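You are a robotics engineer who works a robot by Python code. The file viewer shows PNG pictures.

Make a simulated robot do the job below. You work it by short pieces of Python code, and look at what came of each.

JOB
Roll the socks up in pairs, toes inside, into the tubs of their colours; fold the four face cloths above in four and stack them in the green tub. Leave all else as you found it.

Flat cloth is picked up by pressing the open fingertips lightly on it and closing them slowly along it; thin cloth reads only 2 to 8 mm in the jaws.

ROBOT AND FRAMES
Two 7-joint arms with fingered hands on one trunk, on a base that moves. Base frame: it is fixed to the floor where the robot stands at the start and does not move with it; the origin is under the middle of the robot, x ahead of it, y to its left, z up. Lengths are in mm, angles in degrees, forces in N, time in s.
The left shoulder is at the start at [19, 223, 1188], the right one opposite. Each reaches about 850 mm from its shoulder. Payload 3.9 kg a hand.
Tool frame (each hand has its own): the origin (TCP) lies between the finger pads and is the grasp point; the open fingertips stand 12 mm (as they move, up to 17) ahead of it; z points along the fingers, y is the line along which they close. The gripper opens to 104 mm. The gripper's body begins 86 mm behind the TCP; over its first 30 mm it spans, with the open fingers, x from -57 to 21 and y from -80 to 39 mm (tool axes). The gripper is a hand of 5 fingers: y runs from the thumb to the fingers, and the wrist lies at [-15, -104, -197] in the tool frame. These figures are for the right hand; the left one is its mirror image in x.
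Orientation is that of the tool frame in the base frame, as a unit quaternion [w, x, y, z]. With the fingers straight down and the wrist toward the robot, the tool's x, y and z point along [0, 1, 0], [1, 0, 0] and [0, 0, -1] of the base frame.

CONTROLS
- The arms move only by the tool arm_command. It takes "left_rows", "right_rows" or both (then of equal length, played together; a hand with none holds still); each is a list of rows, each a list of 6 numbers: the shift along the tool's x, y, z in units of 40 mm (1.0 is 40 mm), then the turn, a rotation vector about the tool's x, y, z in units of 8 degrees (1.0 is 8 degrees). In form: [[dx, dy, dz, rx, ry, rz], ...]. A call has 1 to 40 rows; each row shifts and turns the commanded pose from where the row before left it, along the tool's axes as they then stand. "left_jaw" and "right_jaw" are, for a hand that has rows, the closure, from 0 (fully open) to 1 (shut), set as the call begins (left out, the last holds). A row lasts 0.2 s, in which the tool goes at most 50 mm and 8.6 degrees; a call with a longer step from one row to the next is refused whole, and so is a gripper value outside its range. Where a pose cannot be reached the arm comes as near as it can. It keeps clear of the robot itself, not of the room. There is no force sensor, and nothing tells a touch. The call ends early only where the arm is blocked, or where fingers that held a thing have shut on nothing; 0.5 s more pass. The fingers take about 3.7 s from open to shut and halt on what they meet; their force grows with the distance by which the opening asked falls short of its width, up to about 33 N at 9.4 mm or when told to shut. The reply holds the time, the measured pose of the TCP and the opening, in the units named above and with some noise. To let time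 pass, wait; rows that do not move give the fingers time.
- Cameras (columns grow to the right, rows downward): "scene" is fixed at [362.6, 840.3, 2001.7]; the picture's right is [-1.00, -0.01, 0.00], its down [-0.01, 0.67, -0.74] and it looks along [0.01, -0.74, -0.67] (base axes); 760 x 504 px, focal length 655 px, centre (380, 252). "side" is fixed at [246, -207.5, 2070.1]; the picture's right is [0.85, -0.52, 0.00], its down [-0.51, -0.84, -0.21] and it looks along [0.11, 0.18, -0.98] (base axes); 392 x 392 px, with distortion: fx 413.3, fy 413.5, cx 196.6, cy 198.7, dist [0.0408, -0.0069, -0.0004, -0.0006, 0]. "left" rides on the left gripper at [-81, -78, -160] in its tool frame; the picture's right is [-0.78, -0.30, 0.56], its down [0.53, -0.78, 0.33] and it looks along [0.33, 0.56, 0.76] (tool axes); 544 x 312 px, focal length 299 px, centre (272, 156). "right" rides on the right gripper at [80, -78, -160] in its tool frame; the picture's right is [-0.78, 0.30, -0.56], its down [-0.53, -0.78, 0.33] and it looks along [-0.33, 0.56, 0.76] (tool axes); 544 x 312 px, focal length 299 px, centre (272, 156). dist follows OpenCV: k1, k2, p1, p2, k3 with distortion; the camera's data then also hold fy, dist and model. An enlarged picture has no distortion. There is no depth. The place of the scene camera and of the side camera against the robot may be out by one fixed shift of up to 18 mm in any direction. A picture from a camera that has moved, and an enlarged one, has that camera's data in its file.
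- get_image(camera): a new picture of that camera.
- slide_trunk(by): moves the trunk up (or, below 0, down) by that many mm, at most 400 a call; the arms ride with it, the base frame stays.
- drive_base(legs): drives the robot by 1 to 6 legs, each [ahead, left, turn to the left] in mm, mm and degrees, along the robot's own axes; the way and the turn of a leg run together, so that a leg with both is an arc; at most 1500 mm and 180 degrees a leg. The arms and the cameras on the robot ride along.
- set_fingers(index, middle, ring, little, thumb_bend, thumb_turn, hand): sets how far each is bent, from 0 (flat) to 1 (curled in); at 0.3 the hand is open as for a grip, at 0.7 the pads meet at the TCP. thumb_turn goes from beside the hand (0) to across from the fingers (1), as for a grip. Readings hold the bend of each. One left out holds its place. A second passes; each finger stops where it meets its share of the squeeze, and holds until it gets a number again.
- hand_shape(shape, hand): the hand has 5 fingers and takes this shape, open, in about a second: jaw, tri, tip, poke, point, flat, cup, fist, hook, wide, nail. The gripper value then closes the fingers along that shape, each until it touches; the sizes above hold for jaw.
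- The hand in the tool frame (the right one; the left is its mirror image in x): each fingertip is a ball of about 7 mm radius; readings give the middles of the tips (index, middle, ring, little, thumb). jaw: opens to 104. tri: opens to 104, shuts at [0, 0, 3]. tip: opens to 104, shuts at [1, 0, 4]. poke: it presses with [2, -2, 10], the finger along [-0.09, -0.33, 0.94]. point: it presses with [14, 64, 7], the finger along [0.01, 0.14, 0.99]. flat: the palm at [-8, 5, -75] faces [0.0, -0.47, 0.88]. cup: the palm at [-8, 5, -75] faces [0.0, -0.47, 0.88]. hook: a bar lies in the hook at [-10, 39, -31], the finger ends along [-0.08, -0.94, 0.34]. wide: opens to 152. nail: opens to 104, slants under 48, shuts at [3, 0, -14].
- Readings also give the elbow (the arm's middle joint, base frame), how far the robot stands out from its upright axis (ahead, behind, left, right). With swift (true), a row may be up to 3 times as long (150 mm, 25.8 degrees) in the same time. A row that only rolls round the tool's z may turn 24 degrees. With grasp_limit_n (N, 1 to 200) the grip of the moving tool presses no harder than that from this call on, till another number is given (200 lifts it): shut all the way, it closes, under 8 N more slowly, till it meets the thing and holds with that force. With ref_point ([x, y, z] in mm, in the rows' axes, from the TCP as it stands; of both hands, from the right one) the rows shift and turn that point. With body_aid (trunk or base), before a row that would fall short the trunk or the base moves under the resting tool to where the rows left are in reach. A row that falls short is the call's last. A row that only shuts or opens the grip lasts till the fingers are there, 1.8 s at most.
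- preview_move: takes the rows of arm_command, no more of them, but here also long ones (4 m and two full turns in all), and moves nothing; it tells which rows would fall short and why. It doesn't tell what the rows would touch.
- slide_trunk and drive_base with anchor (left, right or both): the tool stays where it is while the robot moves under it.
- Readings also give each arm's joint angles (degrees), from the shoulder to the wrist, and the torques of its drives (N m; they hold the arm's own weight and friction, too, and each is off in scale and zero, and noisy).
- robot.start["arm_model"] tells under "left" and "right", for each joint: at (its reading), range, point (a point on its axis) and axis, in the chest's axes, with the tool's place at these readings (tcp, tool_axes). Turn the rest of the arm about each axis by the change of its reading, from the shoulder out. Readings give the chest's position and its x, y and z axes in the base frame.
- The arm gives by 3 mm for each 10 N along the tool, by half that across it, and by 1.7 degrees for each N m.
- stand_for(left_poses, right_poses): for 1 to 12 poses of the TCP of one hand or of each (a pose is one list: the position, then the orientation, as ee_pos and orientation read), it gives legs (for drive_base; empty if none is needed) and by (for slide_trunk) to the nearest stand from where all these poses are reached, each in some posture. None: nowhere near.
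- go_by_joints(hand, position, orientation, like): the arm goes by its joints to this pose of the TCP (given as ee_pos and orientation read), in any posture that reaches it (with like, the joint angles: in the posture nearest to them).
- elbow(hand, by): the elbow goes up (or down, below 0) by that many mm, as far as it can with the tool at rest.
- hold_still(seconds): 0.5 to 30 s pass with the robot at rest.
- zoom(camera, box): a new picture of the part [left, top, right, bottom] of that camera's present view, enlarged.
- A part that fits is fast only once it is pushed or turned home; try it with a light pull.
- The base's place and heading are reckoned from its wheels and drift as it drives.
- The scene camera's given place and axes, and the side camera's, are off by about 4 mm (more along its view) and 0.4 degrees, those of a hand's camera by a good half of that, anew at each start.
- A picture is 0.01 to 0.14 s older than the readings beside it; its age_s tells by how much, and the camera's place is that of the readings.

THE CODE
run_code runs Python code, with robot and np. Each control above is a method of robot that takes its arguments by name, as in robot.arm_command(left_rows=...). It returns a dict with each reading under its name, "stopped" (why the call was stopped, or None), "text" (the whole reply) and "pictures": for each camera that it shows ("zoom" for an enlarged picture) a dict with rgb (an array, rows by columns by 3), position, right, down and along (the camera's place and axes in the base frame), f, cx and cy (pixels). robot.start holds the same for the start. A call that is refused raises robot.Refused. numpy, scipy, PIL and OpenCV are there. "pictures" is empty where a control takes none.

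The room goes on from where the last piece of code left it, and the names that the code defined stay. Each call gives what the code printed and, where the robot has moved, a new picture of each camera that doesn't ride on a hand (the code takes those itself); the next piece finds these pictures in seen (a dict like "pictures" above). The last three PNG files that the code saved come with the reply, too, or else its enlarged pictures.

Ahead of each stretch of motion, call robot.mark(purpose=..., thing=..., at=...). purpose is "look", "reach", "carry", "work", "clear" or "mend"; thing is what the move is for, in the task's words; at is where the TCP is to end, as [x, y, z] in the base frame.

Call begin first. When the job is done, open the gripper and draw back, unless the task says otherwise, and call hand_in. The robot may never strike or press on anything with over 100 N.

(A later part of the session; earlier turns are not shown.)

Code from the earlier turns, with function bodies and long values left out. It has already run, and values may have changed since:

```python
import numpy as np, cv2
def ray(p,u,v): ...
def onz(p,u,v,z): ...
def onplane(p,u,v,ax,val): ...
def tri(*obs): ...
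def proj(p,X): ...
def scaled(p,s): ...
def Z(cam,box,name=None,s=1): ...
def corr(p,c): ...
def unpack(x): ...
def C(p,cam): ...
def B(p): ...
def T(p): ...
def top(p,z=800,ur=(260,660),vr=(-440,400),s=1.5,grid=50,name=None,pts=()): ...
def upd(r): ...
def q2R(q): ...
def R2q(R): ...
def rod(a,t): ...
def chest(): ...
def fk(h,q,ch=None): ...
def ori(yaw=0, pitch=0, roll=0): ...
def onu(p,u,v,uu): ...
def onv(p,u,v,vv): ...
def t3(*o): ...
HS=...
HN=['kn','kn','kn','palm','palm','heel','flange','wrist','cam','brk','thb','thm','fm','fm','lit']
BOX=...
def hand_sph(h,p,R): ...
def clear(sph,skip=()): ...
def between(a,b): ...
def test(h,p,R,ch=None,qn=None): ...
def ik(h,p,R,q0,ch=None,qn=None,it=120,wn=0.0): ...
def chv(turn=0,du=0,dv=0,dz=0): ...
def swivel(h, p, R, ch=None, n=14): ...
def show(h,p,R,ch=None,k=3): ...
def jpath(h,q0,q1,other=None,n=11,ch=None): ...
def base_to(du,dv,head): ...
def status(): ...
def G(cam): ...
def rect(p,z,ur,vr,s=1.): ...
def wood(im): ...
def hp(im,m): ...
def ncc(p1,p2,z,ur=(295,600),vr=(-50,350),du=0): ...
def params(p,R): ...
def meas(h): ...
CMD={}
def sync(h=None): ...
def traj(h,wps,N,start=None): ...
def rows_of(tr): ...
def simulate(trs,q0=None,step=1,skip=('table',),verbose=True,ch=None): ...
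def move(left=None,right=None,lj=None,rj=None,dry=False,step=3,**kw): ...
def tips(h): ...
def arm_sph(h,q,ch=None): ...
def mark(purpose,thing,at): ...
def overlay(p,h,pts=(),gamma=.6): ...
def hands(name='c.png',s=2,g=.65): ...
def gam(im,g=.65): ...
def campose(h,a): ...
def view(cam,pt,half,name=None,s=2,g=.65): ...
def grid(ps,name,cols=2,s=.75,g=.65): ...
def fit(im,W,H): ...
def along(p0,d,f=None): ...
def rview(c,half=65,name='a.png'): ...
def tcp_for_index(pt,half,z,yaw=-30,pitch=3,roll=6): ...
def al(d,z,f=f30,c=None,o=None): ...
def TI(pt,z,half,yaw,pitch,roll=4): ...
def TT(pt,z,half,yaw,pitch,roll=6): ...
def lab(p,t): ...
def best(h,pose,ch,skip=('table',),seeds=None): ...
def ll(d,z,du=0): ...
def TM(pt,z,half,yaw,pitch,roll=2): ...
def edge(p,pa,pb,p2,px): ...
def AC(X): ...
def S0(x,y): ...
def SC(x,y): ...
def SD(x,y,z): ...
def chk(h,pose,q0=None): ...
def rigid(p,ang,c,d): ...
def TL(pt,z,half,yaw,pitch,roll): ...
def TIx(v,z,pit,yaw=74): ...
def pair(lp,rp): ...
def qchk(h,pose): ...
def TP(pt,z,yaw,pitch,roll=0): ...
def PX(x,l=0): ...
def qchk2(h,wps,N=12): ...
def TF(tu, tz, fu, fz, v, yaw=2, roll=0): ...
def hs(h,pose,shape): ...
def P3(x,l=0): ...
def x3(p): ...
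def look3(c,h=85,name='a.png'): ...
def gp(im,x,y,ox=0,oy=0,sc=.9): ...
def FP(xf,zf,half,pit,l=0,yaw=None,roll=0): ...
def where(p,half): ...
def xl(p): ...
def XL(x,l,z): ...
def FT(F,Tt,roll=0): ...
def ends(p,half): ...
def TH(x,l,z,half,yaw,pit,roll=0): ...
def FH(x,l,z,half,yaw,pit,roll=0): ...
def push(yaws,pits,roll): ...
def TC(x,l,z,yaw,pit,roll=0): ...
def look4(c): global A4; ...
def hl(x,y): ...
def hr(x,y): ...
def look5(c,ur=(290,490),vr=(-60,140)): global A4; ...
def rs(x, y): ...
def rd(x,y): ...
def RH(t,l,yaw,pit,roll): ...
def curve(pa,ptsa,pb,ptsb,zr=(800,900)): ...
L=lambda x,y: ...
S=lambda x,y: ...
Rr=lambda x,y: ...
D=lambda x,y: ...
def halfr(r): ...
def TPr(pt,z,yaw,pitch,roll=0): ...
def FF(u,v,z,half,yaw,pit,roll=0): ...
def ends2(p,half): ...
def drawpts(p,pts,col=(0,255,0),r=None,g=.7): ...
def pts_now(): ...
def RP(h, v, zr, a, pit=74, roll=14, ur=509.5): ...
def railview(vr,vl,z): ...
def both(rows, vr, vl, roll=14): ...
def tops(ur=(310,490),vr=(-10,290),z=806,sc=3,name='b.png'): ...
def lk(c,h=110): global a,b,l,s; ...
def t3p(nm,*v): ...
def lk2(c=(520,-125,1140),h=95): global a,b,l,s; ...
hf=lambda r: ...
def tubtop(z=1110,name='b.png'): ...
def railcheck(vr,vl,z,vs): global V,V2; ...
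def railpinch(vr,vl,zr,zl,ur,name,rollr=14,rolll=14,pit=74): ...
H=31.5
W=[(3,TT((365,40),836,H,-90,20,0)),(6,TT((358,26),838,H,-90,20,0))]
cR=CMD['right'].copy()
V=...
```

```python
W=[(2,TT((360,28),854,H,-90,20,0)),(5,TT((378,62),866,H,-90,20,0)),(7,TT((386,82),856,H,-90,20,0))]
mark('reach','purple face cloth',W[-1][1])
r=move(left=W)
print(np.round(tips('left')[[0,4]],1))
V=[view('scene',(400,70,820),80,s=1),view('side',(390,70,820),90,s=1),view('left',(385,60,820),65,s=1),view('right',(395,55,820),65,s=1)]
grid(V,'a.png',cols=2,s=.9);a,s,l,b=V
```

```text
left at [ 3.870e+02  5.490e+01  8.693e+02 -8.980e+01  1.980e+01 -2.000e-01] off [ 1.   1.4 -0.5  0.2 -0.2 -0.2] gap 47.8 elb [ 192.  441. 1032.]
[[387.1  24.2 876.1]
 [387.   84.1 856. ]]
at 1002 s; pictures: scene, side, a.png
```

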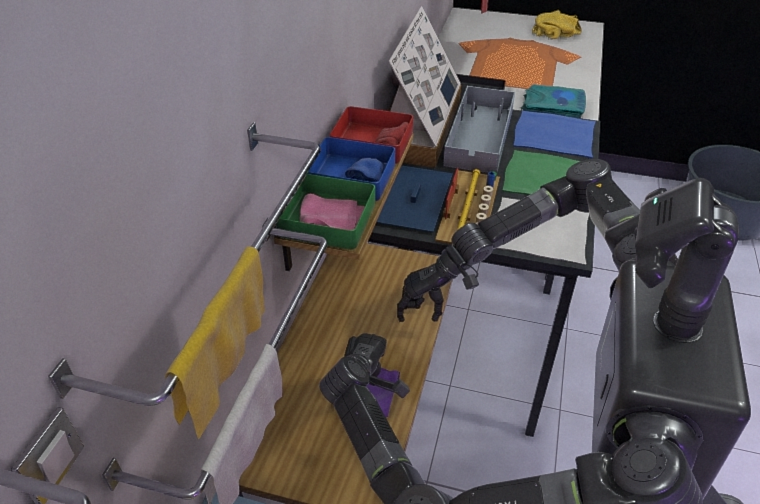

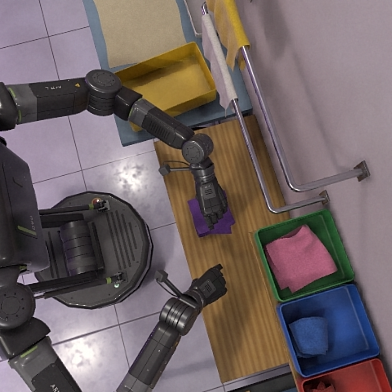

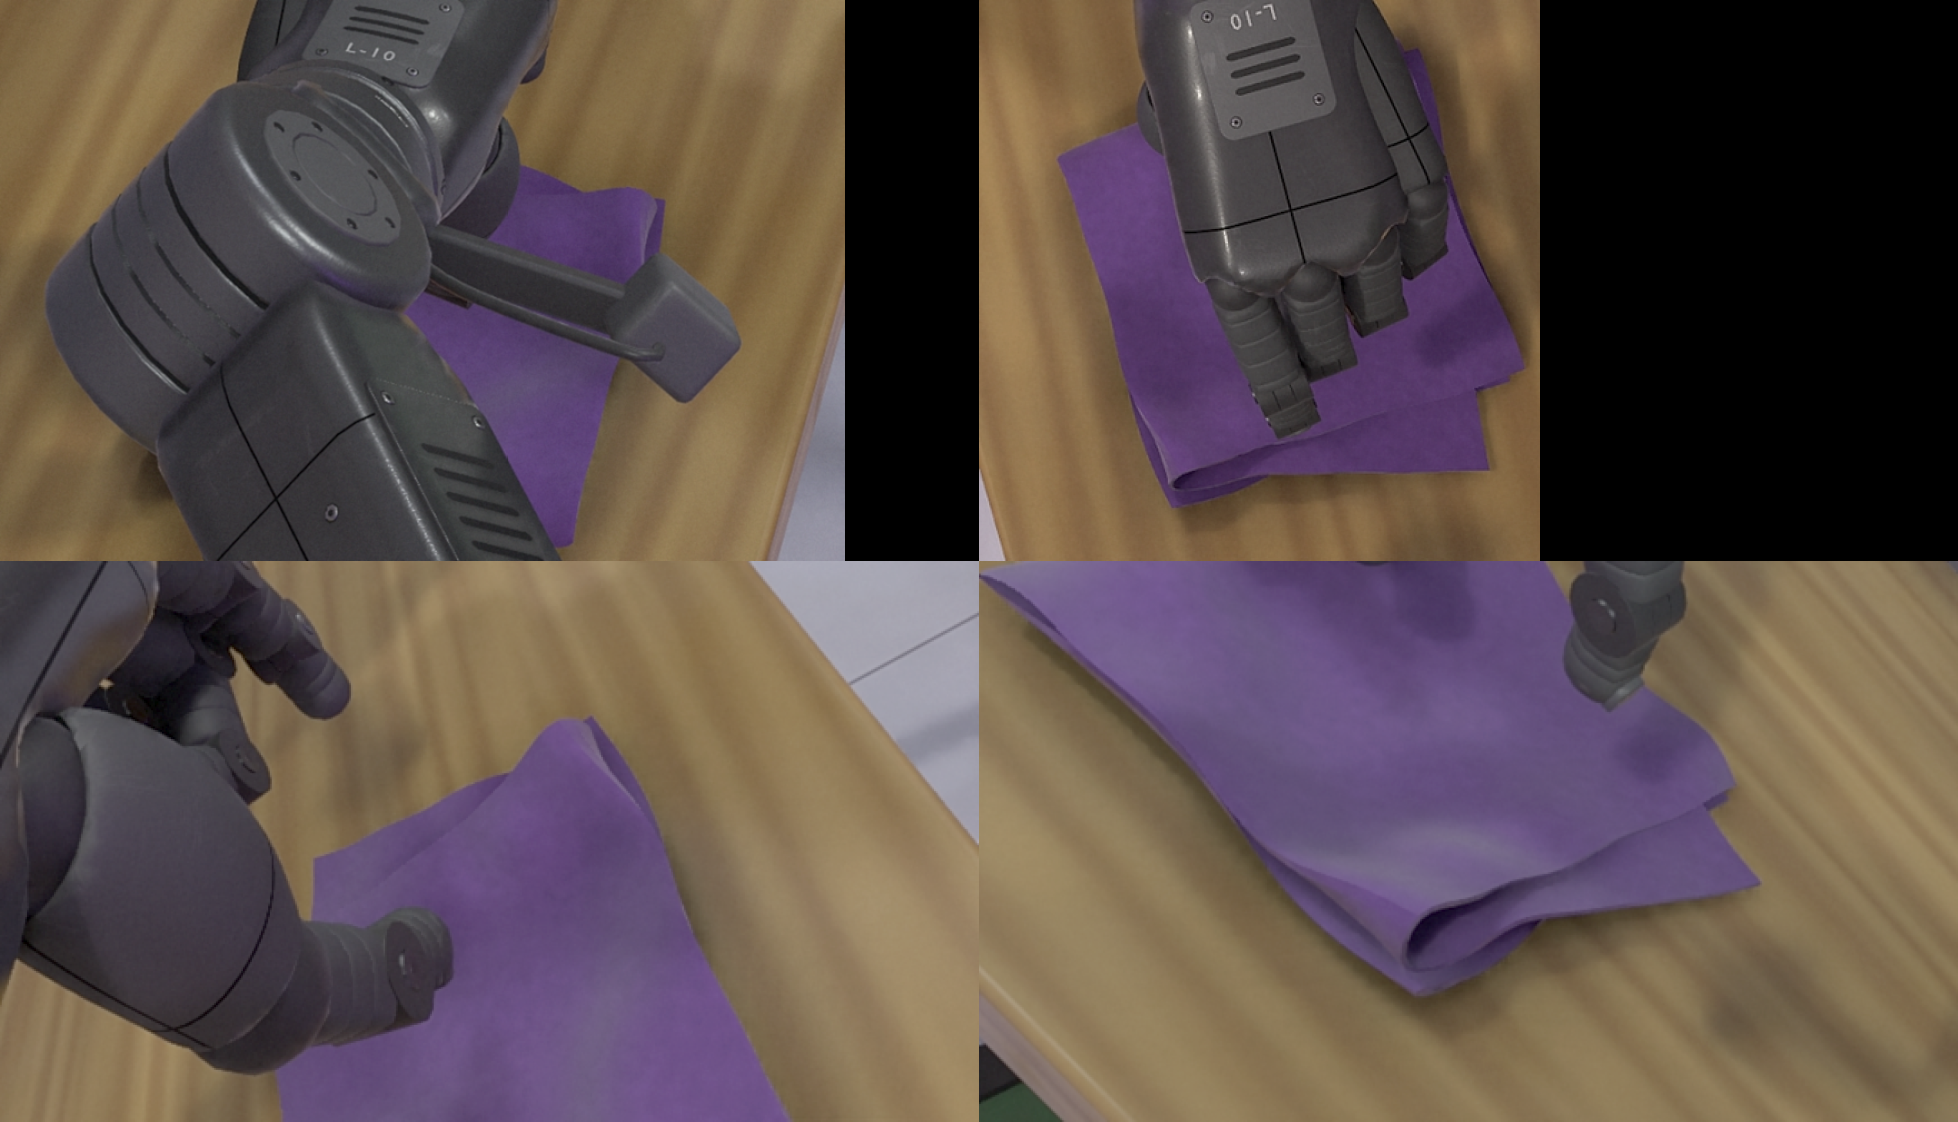

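```python
print(tops(vr=(-40,200),z=808))
t3p('F1 top corner',D(1172,487),Rr(1408,955))
t3p('F1 bot corner',D(1173,507),Rr(1422,996),L(592,716))
t3p('inner corner',D(1490,470),Rr(1761,884),L(314,857))
t3p('outer corner',D(1524,368),Rr(1733,785))
tubtop(1112,'c.png')
```

```text
(540, 1440, 3)
F1 top corner [345.  16. 822.] [0.1, 0.1]
F1 bot corner [344.  11. 814.] [0.7, 0.7, 0.3]
inner corner [445.  -4. 806.] [0.6, 0.6, 0.4]
outer corner [464.  24. 806.] [0.5, 0.5]
at 1002 s; pictures: b.png, c.png
```

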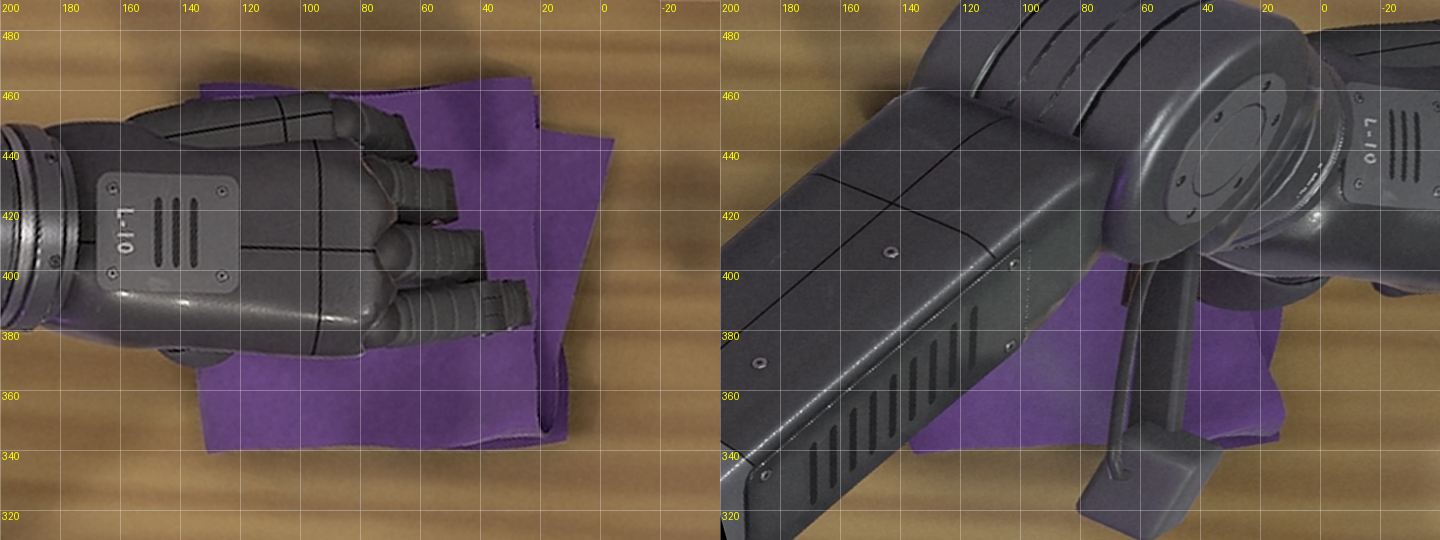

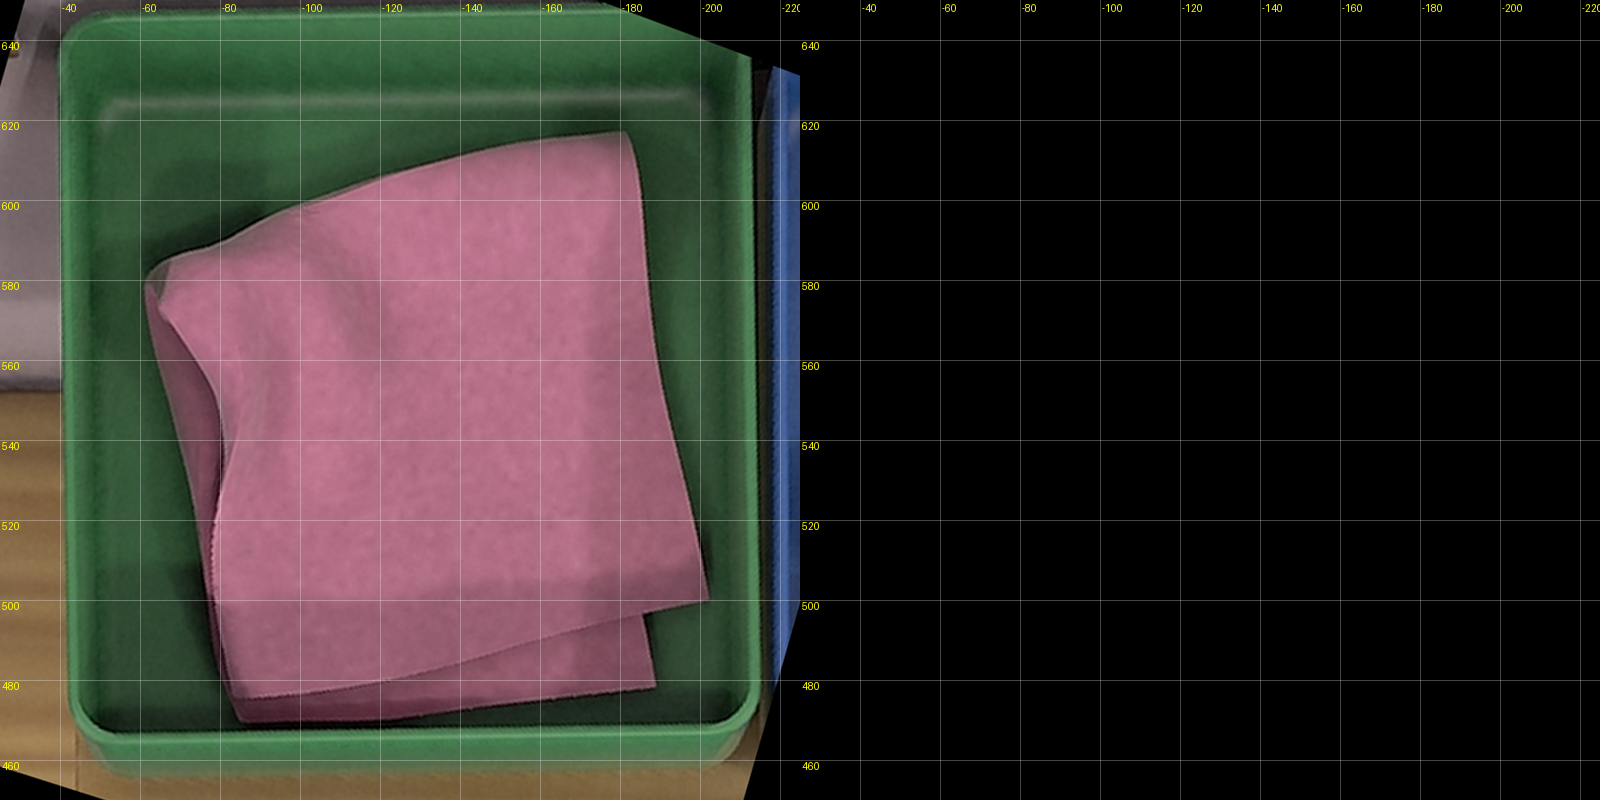

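```python
WL=[(5,[375,150,925,-74,28,-3]),(12,[385,340,1040,-38,50,-8]),(17,[415,465,1118,-10,68,-13]),(21,[440,492,1134,0,74,-14])]
cR=CMD['right'].copy()
WR=[(3,cR+[0,2,0,0,0,0]),(10,[385,20,862,8,1,3]),(15,[400,76,845,1,0,0]),(19,[400,79,833,0,0,0])]
trs=move(left=WL,right=WR,dry=True,step=3)
```

```text
max step 35.6 6.7
 0 l [ 62  12 -70  68 103 -50 -57] e0 [(47, 'lowcloth', 'wrist'), (75, 'tray', 'elb')] | r [ 58  73 -76 115  57 -39  34] e0 [(135, 'shelf', 'heel'), (150, 'tubs', 'heel')] | (88, 'fm', 'fm')
 3 l [ 60  24 -68  82 102 -44 -48] e0 [(66, 'lowcloth', 'palm'), (81, 'tray', 'elb')] | r [ 58  72 -76 115  57 -40  34] e0 [(135, 'shelf', 'heel'), (150, 'tubs', 'heel')] | (140, 'fm', 'fm')
 6 l [ 55  39 -63  97 101 -35 -38] e0 [(59, 'lowcloth', 'lit'), (102, 'tray', 'fore')] | r [ 58  64 -75 115  48 -48  46] e0 [(122, 'shelf', 'heel'), (138, 'tubs', 'heel')] | (185, 'fm', 'kn')
 9 l [ 48  55 -56 109 104 -22 -34] e0 [(58, 'lowcloth', 'lit'), (101, 'tray', 'thm')] | r [ 60  49 -75 111  38 -63  59] e0 [(103, 'shelf', 'heel'), (109, 'lowcloth', 'kn')] | (178, 'fm', 'cam')
12 l [ 34  67 -42 116 114  -7 -39] e0 [(66, 'lowcloth', 'lit'), (107, 'tray', 'thm')] | r [ 61  38 -76 107  33 -72  66] e0 [(101, 'lowcloth', 'kn'), (113, 'shelf', 'heel')] | (209, 'fm', 'cam')
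15 l [  9  66 -11 118 119   2 -46] e0 [(72, 'lowcloth', 'lit'), (104, 'upcloth', 'lit')] | r [ 61  31 -77 102  29 -77  70] e0 [(106, 'lowcloth', 'palm'), (134, 'shelf', 'heel')] | (263, 'thm', 'cam')
18 l [  7  64  -8 117 117  12 -49] e0 [(72, 'lowcloth', 'fm'), (82, 'upcloth', 'fm')] | r [ 60  31 -78 101  28 -77  71] e0 [(111, 'lowcloth', 'heel'), (142, 'shelf', 'flange')] | (276, 'cam', 'cam')
21 l [ 12  62 -11 114 117  18 -53] e0 [(67, 'lowcloth', 'fm'), (70, 'upcloth', 'fm')] | r [ 60  31 -78 101  28 -77  71] e0 [(112, 'lowcloth', 'heel'), (143, 'shelf', 'flange')] | (265, 'cam', 'cam')
every row is in reach
left fingertips at the last pose, as now bent (base frame): [[568.0, 355.0, 1163.0], [520.0, 390.0, 1142.0], [520.0, 408.0, 1140.0], [519.0, 421.0, 1140.0], [550.0, 360.0, 1102.0]]
right fingertips at the last pose, as now bent (base frame): [[444.0, -41.0, 829.0], [401.0, -38.0, 880.0], [394.0, -53.0, 889.0], [390.0, -63.0, 895.0], [369.0, -20.0, 830.0]]
at 1002 s; pictures: scene, side
```

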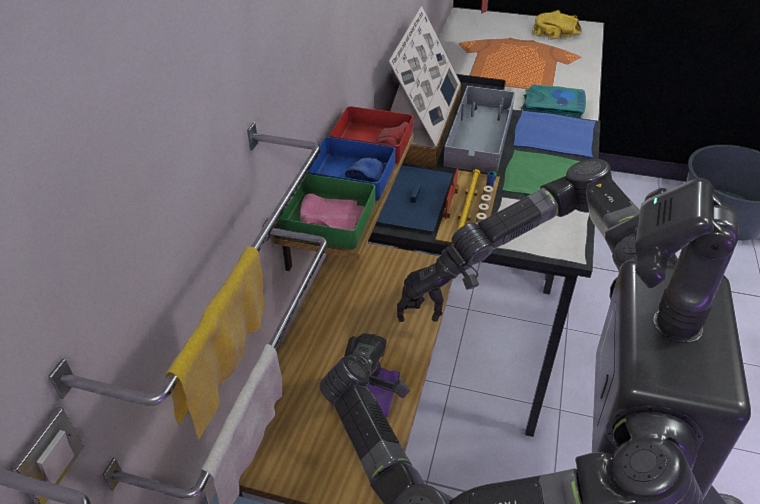

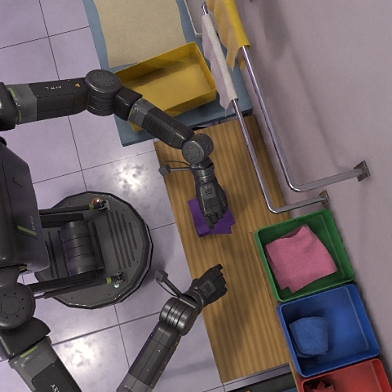

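```python
q=simulate(trs,verbose=False)
st=[400,79,812,0,0,0]
WC=[(4,[396,76,850,0,0,0]),(9,[365,30,980,4,4,0]),(14,[355,-70,1110,8,8,0]),(18,[392,-125,1195,12,10,0]),(22,[480,-131,1205,12,7,0]),(26,[541,-131,1180,12,4,0]),(31,[543,-131,1122,12,2,0])]
tr=traj('right',WC,31,start=st)
q2=simulate({'right':tr},q0=q,step=2)
print({k:v['range'] for k,v in enumerate(robot.start['arm_model']['right']['joints'])} if 'joints' in robot.start['arm_model']['right'] else robot.start['arm_model']['right'].keys())
```

```text
0 r [ 58  30 -79  99  26 -74  72] e0 [(121, 'lowcloth', 'heel'), (152, 'shelf', 'wrist')] | (272, 'cam', 'cam')
 2 r [ 59  31 -78 100  27 -76  72] e0 [(116, 'lowcloth', 'heel'), (148, 'shelf', 'flange')] | (268, 'cam', 'cam')
 4 r [ 61  32 -77 103  29 -79  71] e0 [(106, 'lowcloth', 'kn'), (134, 'shelf', 'heel')] | (262, 'cam', 'cam')
 6 r [ 64  35 -75 110  33 -83  70] e0 [(85, 'lowcloth', 'kn'), (109, 'shelf', 'palm')] | (263, 'cam', 'cam')
 8 r [ 68  41 -71 119  38 -86  68] e0 [(67, 'lowcloth', 'lit'), (72, 'shelf', 'kn')] | (283, 'cam', 'cam')
10 r [ 72  47 -66 123  46 -87  64] e0 [(36, 'shelf', 'lit'), (52, 'tubs', 'lit')] | (320, 'cam', 'cam')
12 r [ 77  55 -60 125  55 -86  57] e0 [(33, 'shelf', 'fm'), (38, 'tubs', 'fm')] | (377, 'cam', 'cam')
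14 r [ 81  61 -55 123  64 -85  48] e0 [(40, 'tubs', 'fm'), (63, 'shelf', 'fm')] | (434, 'cam', 'cam')
16 r [ 85  63 -52 116  72 -85  37] e0 [(53, 'tubs', 'fm'), (104, 'shelf', 'fm')] | (490, 'cam', 'cam')
18 r [ 89  61 -50 106  74 -85  29] e0 [(72, 'tubs', 'fm'), (123, 'upcloth', 'fm')] | (526, 'cam', 'cam')
20 r [ 91  55 -52  96  73 -86  23] e0 [(76, 'tubs', 'fm'), (115, 'upcloth', 'fm')] | (537, 'cam', 'cam')
22 r [ 94  47 -54  82  71 -85  17] e0 [(71, 'tubs', 'thm'), (91, 'wall', 'lit')] | (549, 'cam', 'cam')
24 r [ 95  41 -56  70  69 -83  11] e0 [(50, 'wall', 'lit'), (58, 'tubs', 'thm')] | (547, 'up', 'up')
26 r [ 95  38 -57  62  69 -81   8] e0 [(27, 'wall', 'lit'), (43, 'tubs', 'thm')] | (542, 'up', 'up')
28 r [ 92  38 -58  64  68 -80   8] e0 [(18, 'tubs', 'thm'), (25, 'wall', 'lit')] | (542, 'up', 'up')
30 r [ 90  39 -58  65  68 -78   9] e0 [(-8, 'tubs', 'thm'), (24, 'wall', 'lit')] | (537, 'fm', 'cam')
31 r [ 89  39 -58  65  68 -78   9] e0 [(-11, 'tubs', 'thm'), (24, 'wall', 'lit')] | (536, 'fm', 'cam')
dict_keys(['at', 'range', 'point', 'axis', 'slides', 'tcp', 'tool_axes'])
at 1002 s; pictures: none, as the robot has not moved
```

```python
print(robot.start['arm_model']['right']['range']);print(robot.start['arm_model']['left']['range']);print(BOX['tubs']);print(HS if len(str(HS))<1500 else str(HS)[:1500]);print(HN)
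```

```text
[[-66.0, 170.0], [-23.0, 147.0], [-147.0, 147.0], [2.0, 144.0], [-164.0, 164.0], [-115.0, 115.0], [-172.0, 172.0]]
[[-66.0, 170.0], [-23.0, 147.0], [-147.0, 147.0], [2.0, 144.0], [-164.0, 164.0], [-115.0, 115.0], [-172.0, 172.0]]
([452, -530, 1094], [630, -48, 1157])
[[  10.   20.  -70.   18.]
 [ -15.   20.  -70.   18.]
 [ -42.   18.  -72.   18.]
 [   3.  -20. -105.   24.]
 [ -36.  -20. -105.   24.]
 [ -15.  -45. -130.   36.]
 [ -15.  -70. -154.   38.]
 [ -15. -104. -197.   44.]
 [  86.  -88. -172.   23.]
 [  45.  -80. -165.   13.]
 [   5.  -50.  -75.   18.]
 [   0.  -55.  -35.   11.]
 [   6.   48.  -35.   11.]
 [ -28.   48.  -38.   11.]
 [ -43.   48.  -45.   10.]]
['kn', 'kn', 'kn', 'palm', 'palm', 'heel', 'flange', 'wrist', 'cam', 'brk', 'thb', 'thm', 'fm', 'fm', 'lit']
at 1002 s; pictures: none, as the robot has not moved
```

```python
mark('reach','purple face cloth',[400,79,833])
r=move(left=WL,right=WR,lj=0.66,rj=0.34)
print(np.round(tips('right')[[0,4]],1))
print(tops(vr=(-40,200),z=808))
V=[view('scene',(400,80,820),90,s=1),view('side',(400,80,820),100,s=1),view('right',(400,80,810),80,s=1)]
grid(V,'a.png',cols=2,s=.9)
```

```text
left at [ 4.4170e+02  4.9350e+02  1.1339e+03  6.0000e-01  7.4100e+01 -1.4700e+01] off [ 1.7  1.5 -0.1  0.6  0.1 -0.7] gap 35.5 elb [ -43.  672. 1032.]
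right at [ 4.010e+02  7.810e+01  8.332e+02 -2.000e-01 -3.000e-01 -4.000e-01] off [ 1.  -0.9  0.2 -0.2 -0.3 -0.4] gap 67.7 elb [ 160. -207. 1038.]
[[442.2  77.6 828.9]
 [359.2  77.8 830.3]]
(540, 1440, 3)
at 1007 s; pictures: scene, side, b.png, a.png
```

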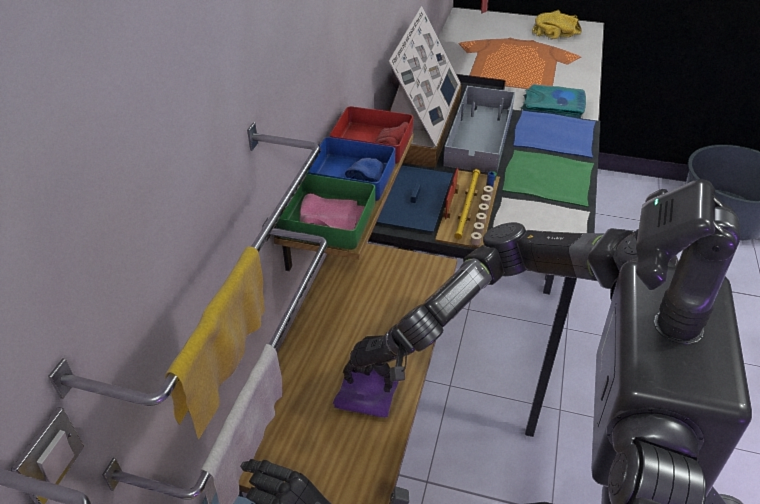

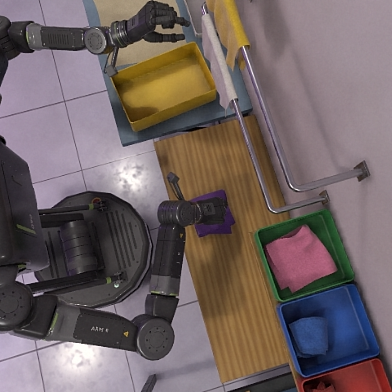

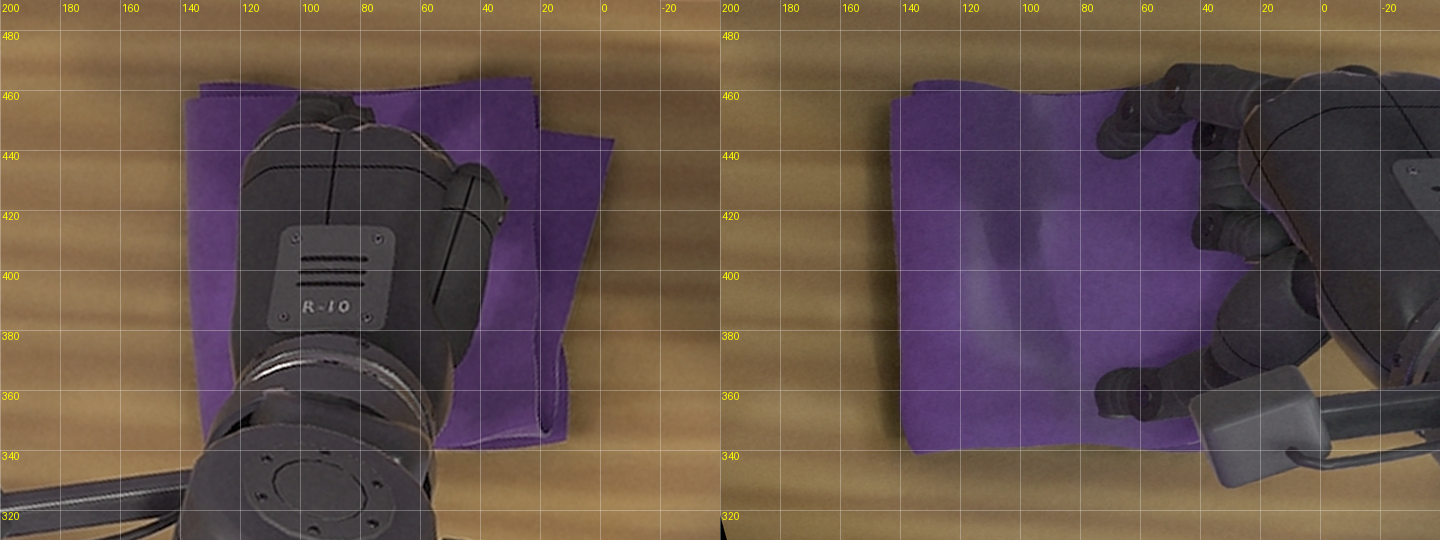

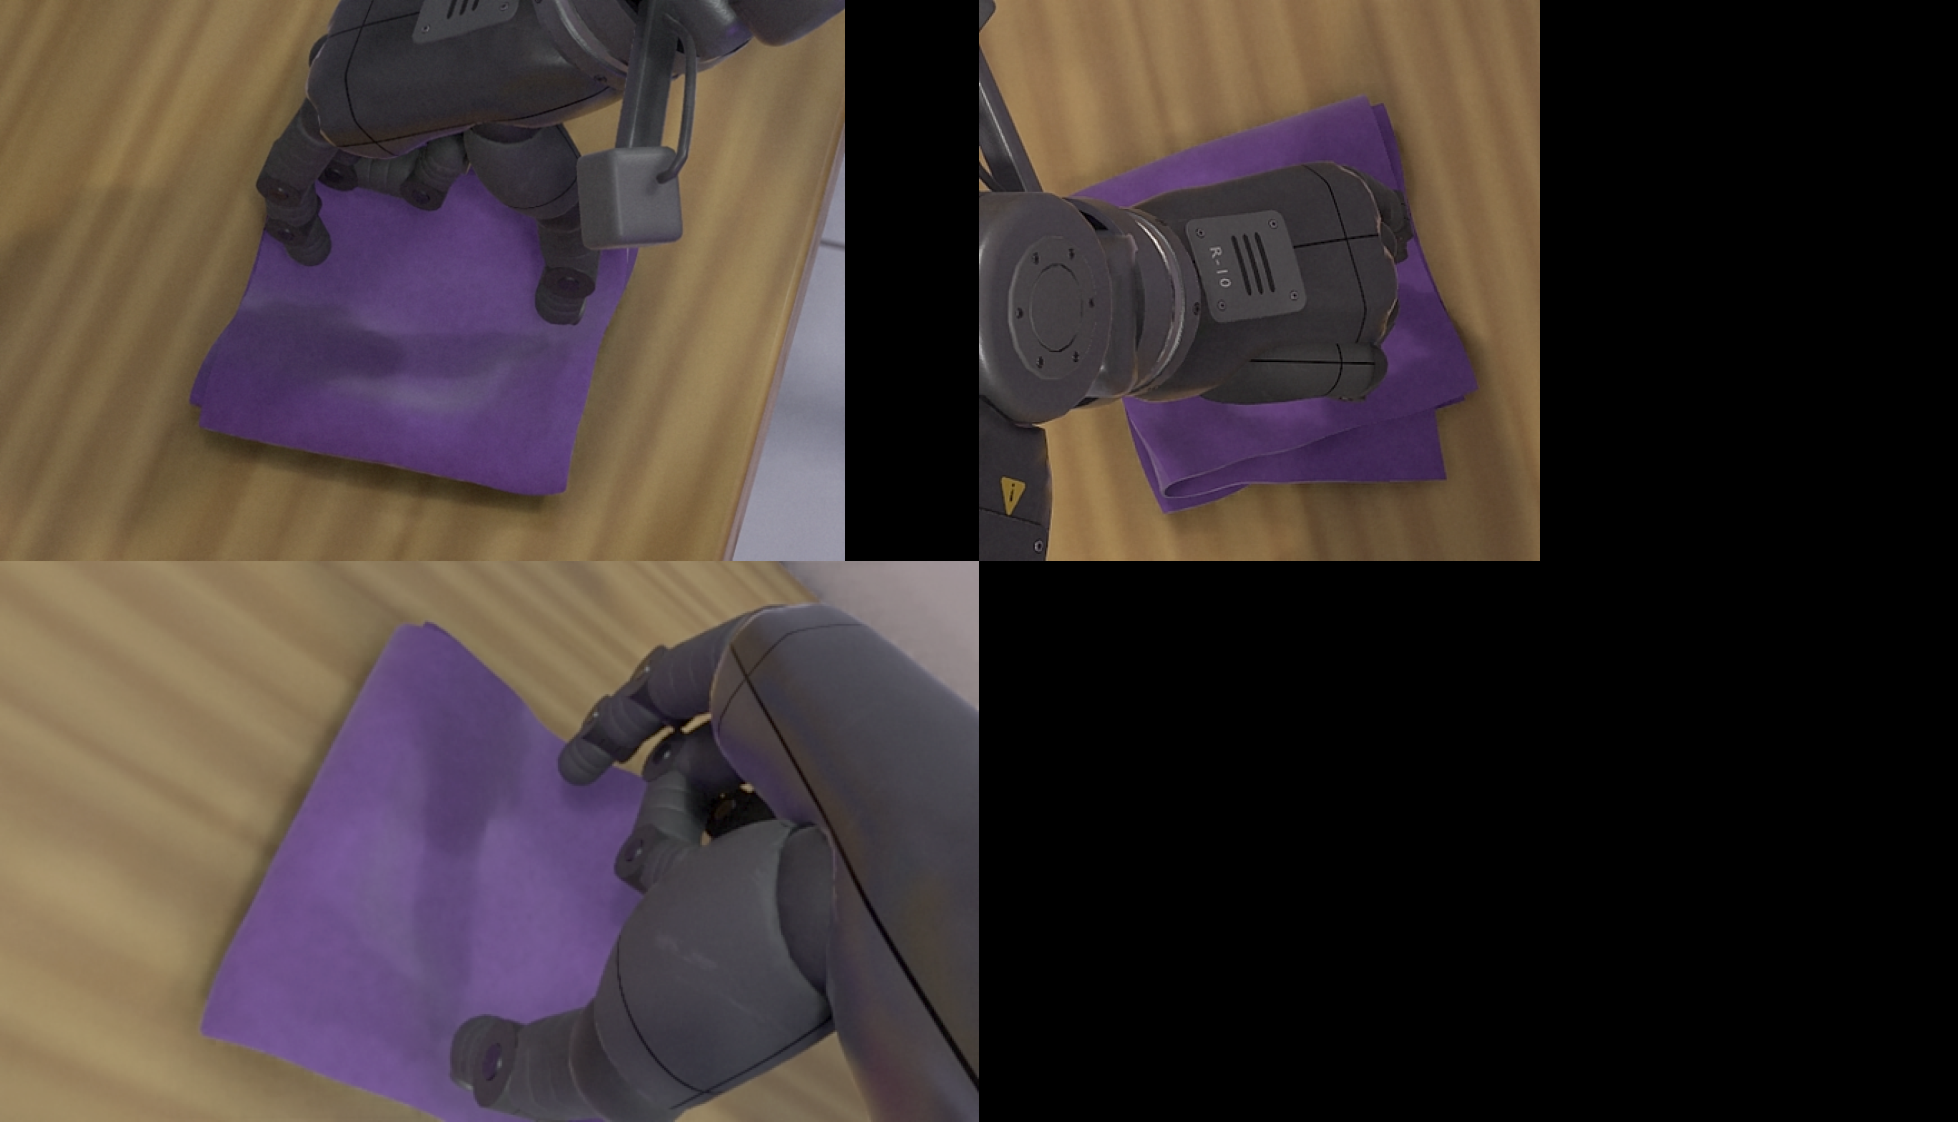

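```python
mark('reach','purple face cloth',[402,80,813])
r=move(right=[(5,[402,80,812.5,0,1,0])])
print(np.round(tips('right')[[0,4]],1))
r=move(right=[(16,[402,80,812.5,0,1,0]),(20,[402,80,813,0,1,0])],rj=1,grasp_limit_n=7)
print(np.round(tips('right')[[0,4]],1))
V=[view('scene',(400,80,820),80,s=1),view('side',(400,80,820),100,s=1),view('right',(400,80,815),70,s=1)]
grid(V,'a.png',cols=2,s=.9)
```

```text
right at [ 4.025e+02  7.870e+01  8.144e+02 -2.000e-01  8.000e-01 -1.000e-01] off [ 0.5 -1.3  1.9 -0.2 -0.2 -0.1] gap 67.7 elb [ 156. -205. 1029.]
[[443.8  78.2 810.9]
 [360.7  78.5 810.7]]
right at [ 4.036e+02  7.900e+01  8.160e+02 -2.000e-01  1.000e+00 -0.000e+00] off [ 1.6 -1.   3.  -0.2 -0.  -0. ] gap 2.2 elb [ 156. -205. 1029.]
[[410.   80.4 810.6]
 [390.2  78.8 813.3]]
at 1016 s; pictures: scene, side, a.png
```

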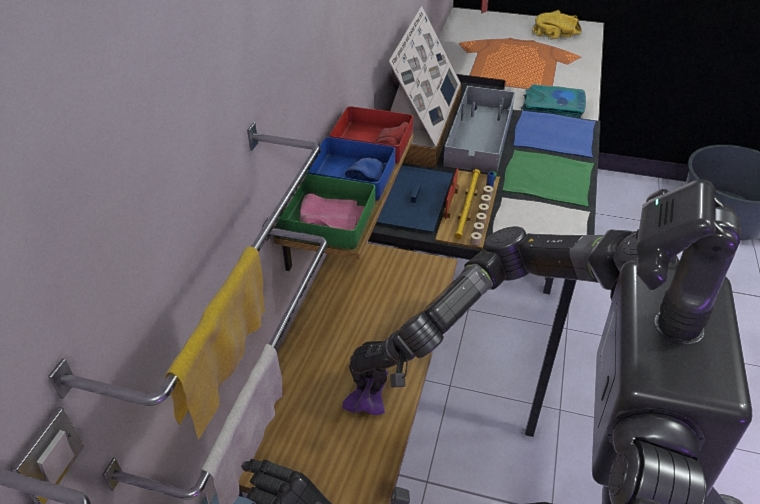

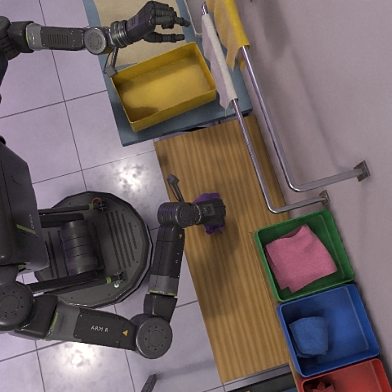

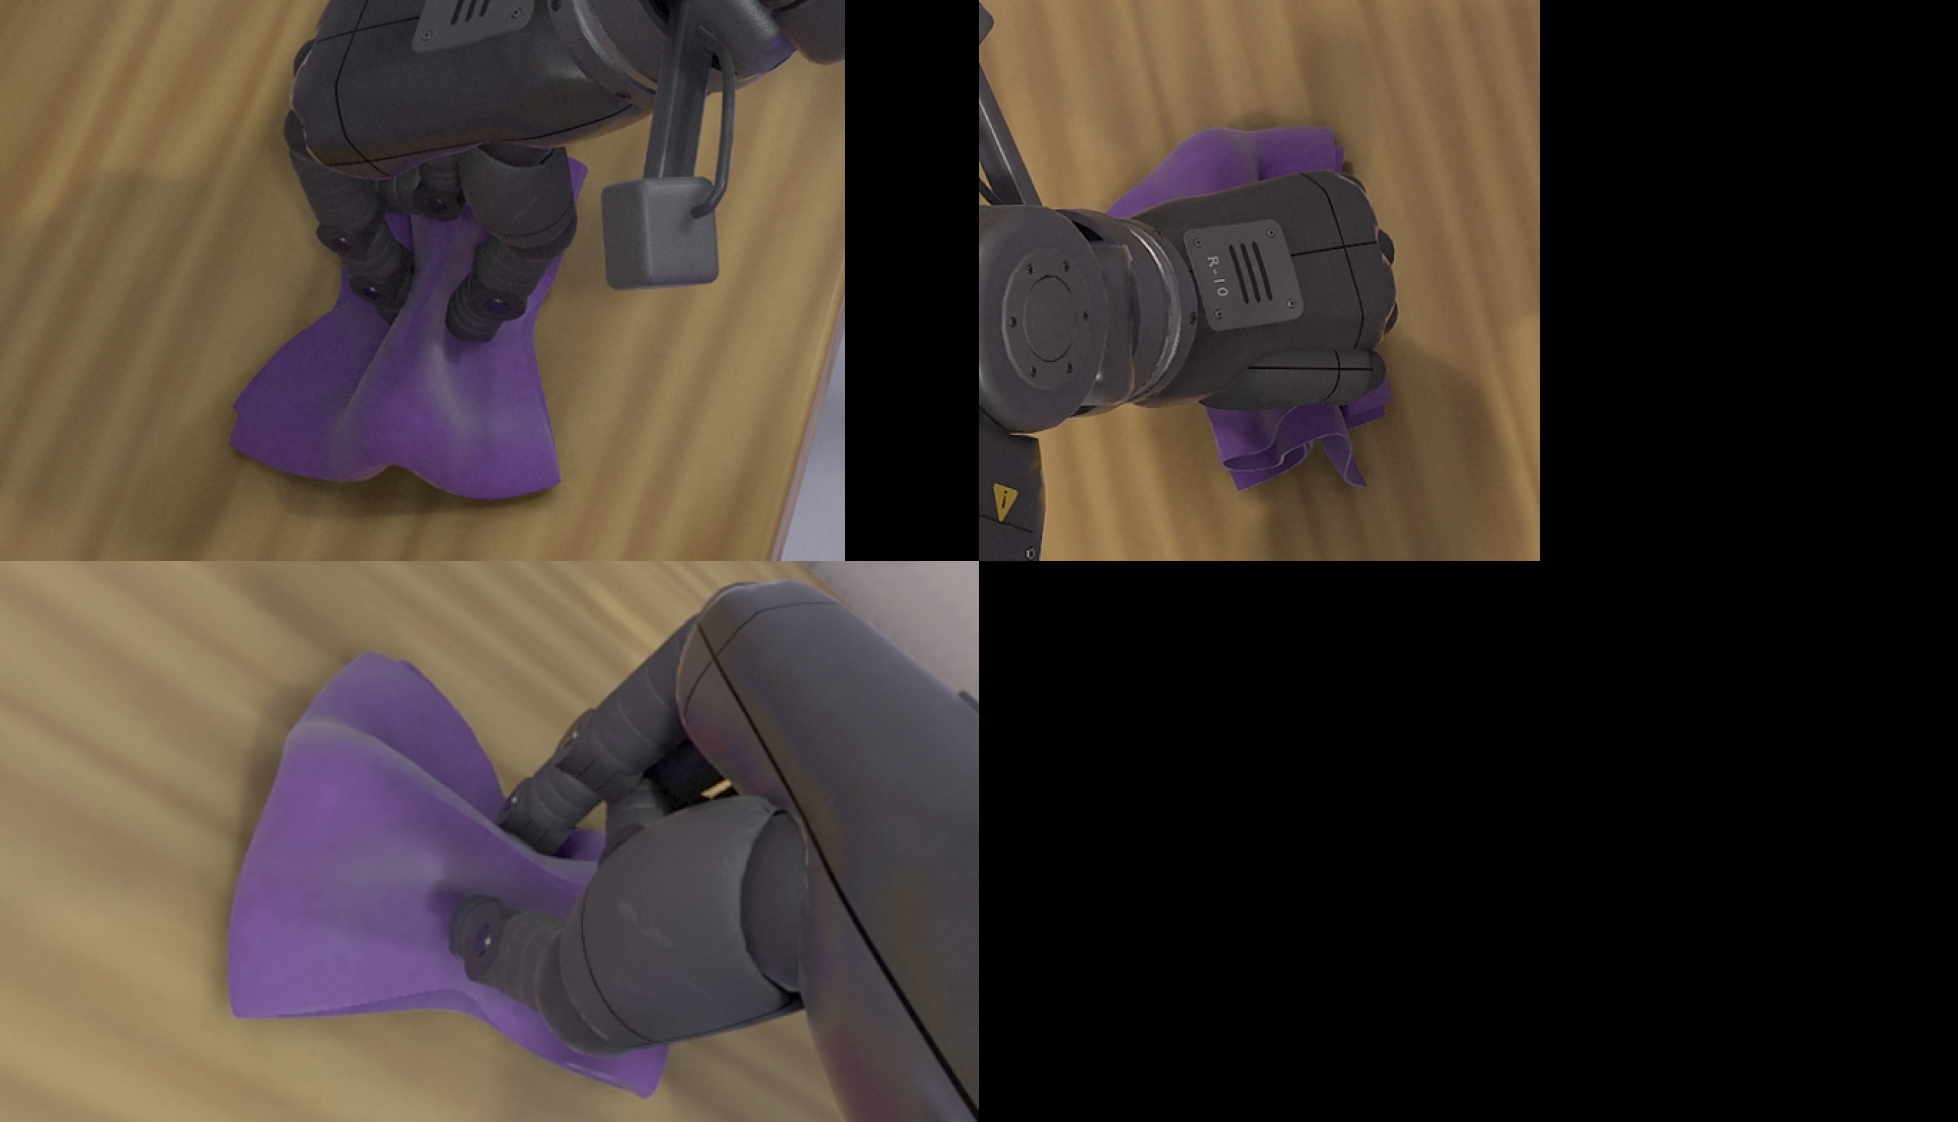

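```python
mark('carry','purple face cloth',[543,-131,1122])
r=move(right=[(3,[400,79,835,0,0,0]),(7,[384,62,905,2,2,0])])
print(np.round(tips('right')[[0,4]],1))
V=[view('scene',(385,62,895),80,s=1),view('side',(385,62,895),100,s=1),view('right',(385,62,895),70,s=1),view('left',(385,62,895),100,s=1)]
grid(V,'a.png',cols=2,s=.9)
```

```text
right at [ 3.846e+02  6.100e+01  9.053e+02  2.100e+00  1.900e+00 -2.000e-01] off [ 0.6 -1.   0.3  0.1 -0.1 -0.2] gap 2.2 elb [ 157. -237. 1067.]
[[390.6  61.9 901.7]
 [372.2  60.3 902.2]]
at 1018 s; pictures: scene, side, a.png
```

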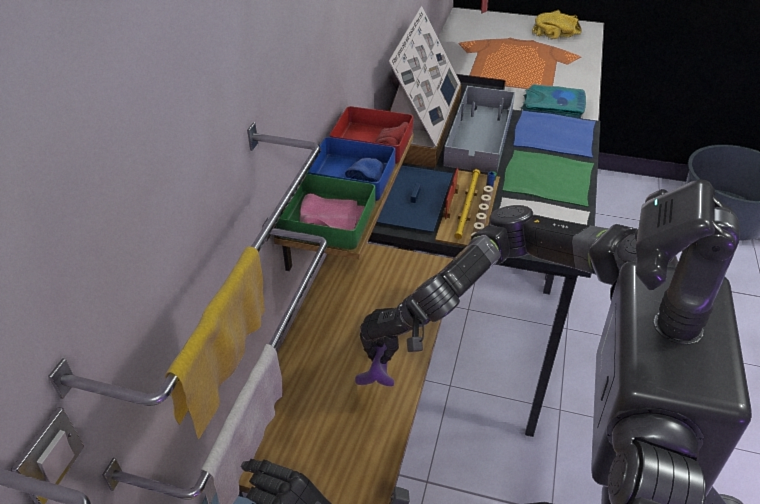

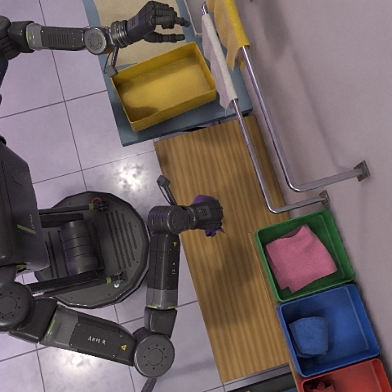

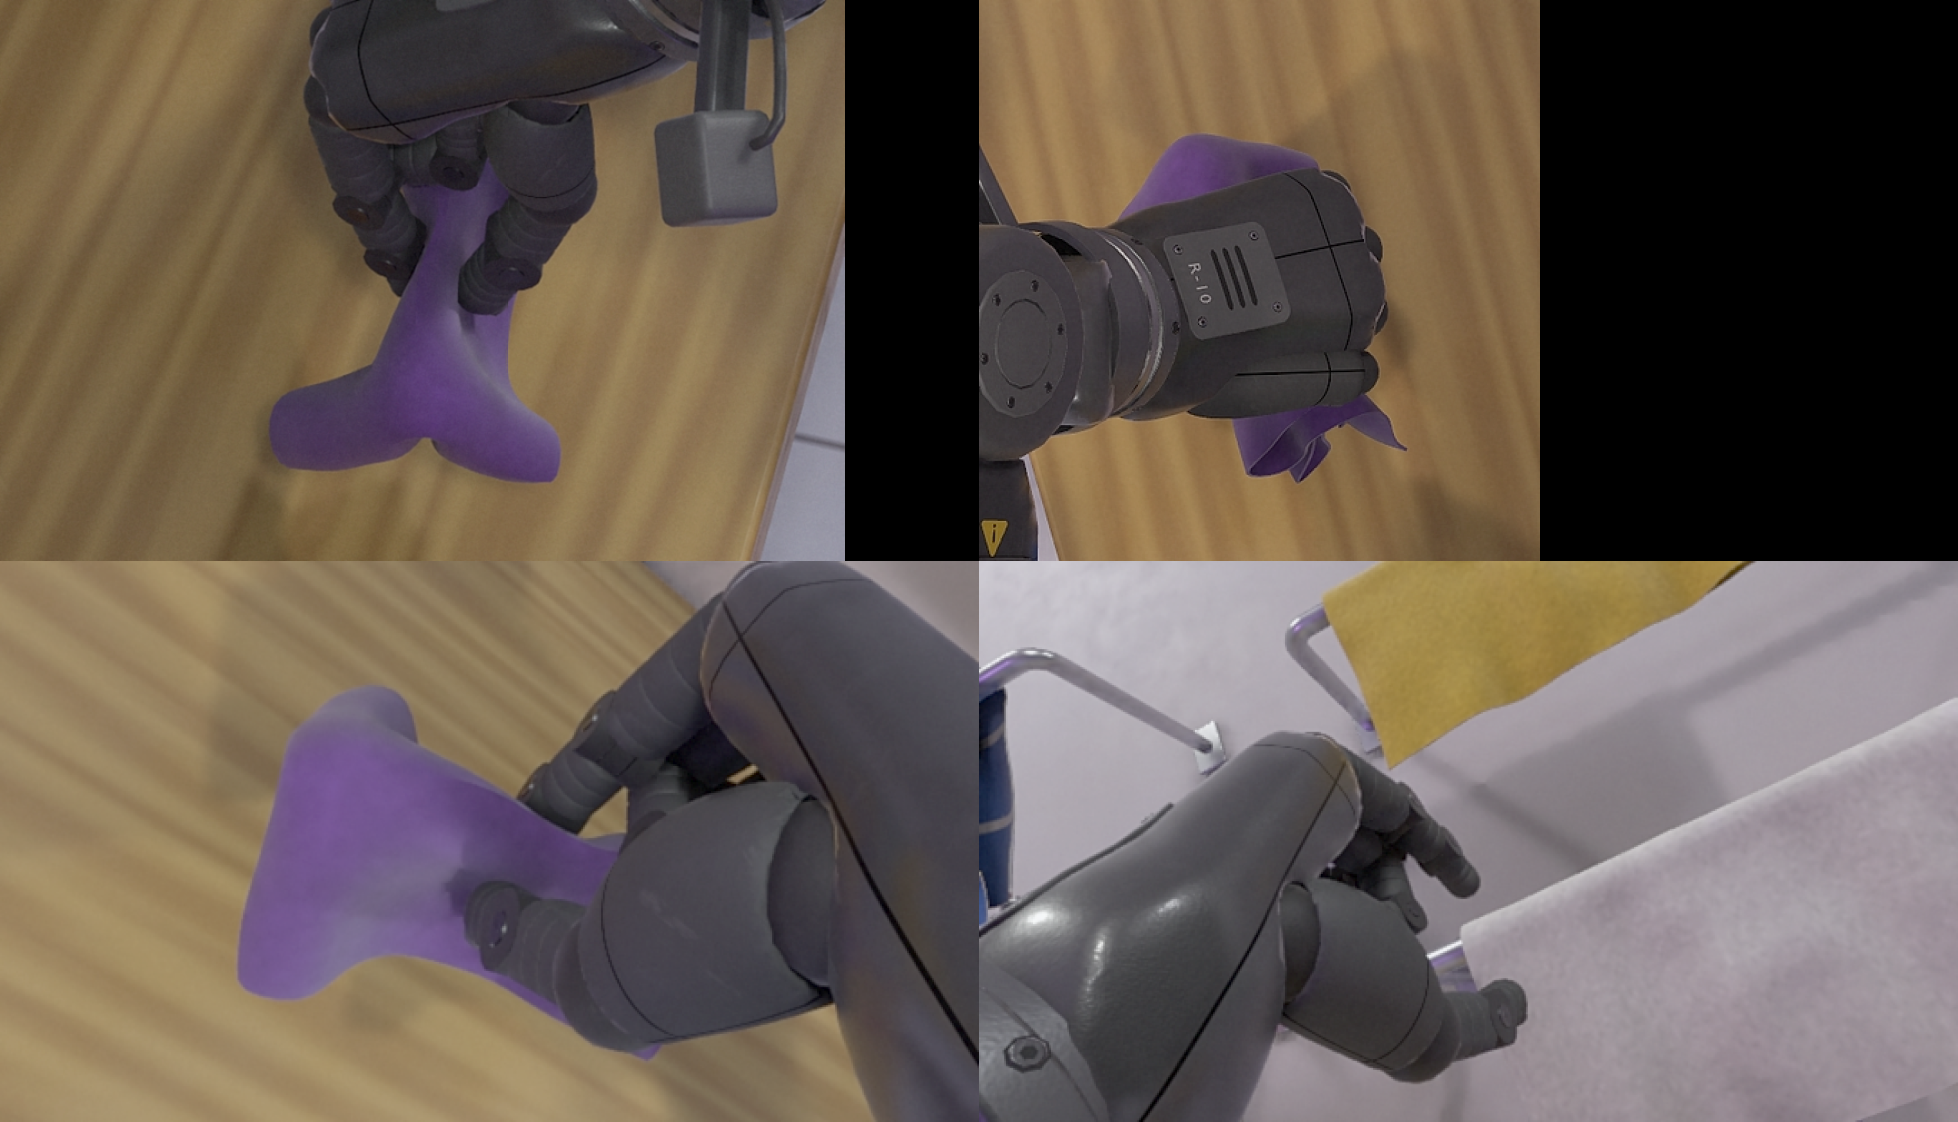

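```python
WC=[(4,[360,10,1010,5,5,0]),(9,[352,-75,1130,9,8,0]),(13,[392,-125,1200,12,9,0]),(17,[480,-131,1208,12,6,0]),(22,[543,-131,1185,12,3,0])]
trs=move(right=WC,dry=True,step=3)
```

```text
max step 39.3 1.4
 0 r [ 64  36 -73 112  33 -83  69] e0 [(80, 'lowcloth', 'lit'), (103, 'shelf', 'palm')] | (268, 'cam', 'cam')
 3 r [ 70  45 -68 122  42 -86  65] e0 [(55, 'shelf', 'lit'), (69, 'lowcloth', 'fm')] | (305, 'cam', 'cam')
 6 r [ 76  54 -60 125  55 -86  57] e0 [(35, 'shelf', 'fm'), (39, 'tubs', 'fm')] | (375, 'cam', 'cam')
 9 r [ 82  62 -53 122  68 -86  45] e0 [(46, 'tubs', 'fm'), (81, 'shelf', 'fm')] | (451, 'cam', 'cam')
12 r [ 88  62 -50 109  75 -87  31] e0 [(72, 'tubs', 'fm'), (124, 'upcloth', 'fm')] | (521, 'cam', 'cam')
15 r [ 91  54 -52  94  73 -87  22] e0 [(79, 'tubs', 'fm'), (114, 'upcloth', 'fm')] | (543, 'cam', 'cam')
18 r [ 95  44 -55  75  70 -86  13] e0 [(68, 'tubs', 'thm'), (72, 'wall', 'lit')] | (551, 'up', 'up')
21 r [ 96  37 -57  61  69 -83   7] e0 [(29, 'wall', 'lit'), (51, 'tubs', 'thm')] | (540, 'up', 'up')
22 r [ 96  36 -57  59  69 -82   6] e0 [(24, 'wall', 'lit'), (49, 'tubs', 'thm')] | (539, 'up', 'up')
every row is in reach
right fingertips at the last pose, as now bent (base frame): [[496.0, -270.0, 1182.0], [485.0, -279.0, 1244.0], [481.0, -295.0, 1250.0], [478.0, -307.0, 1255.0], [477.0, -270.0, 1182.0]]
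at 1018 s; pictures: scene, side
```

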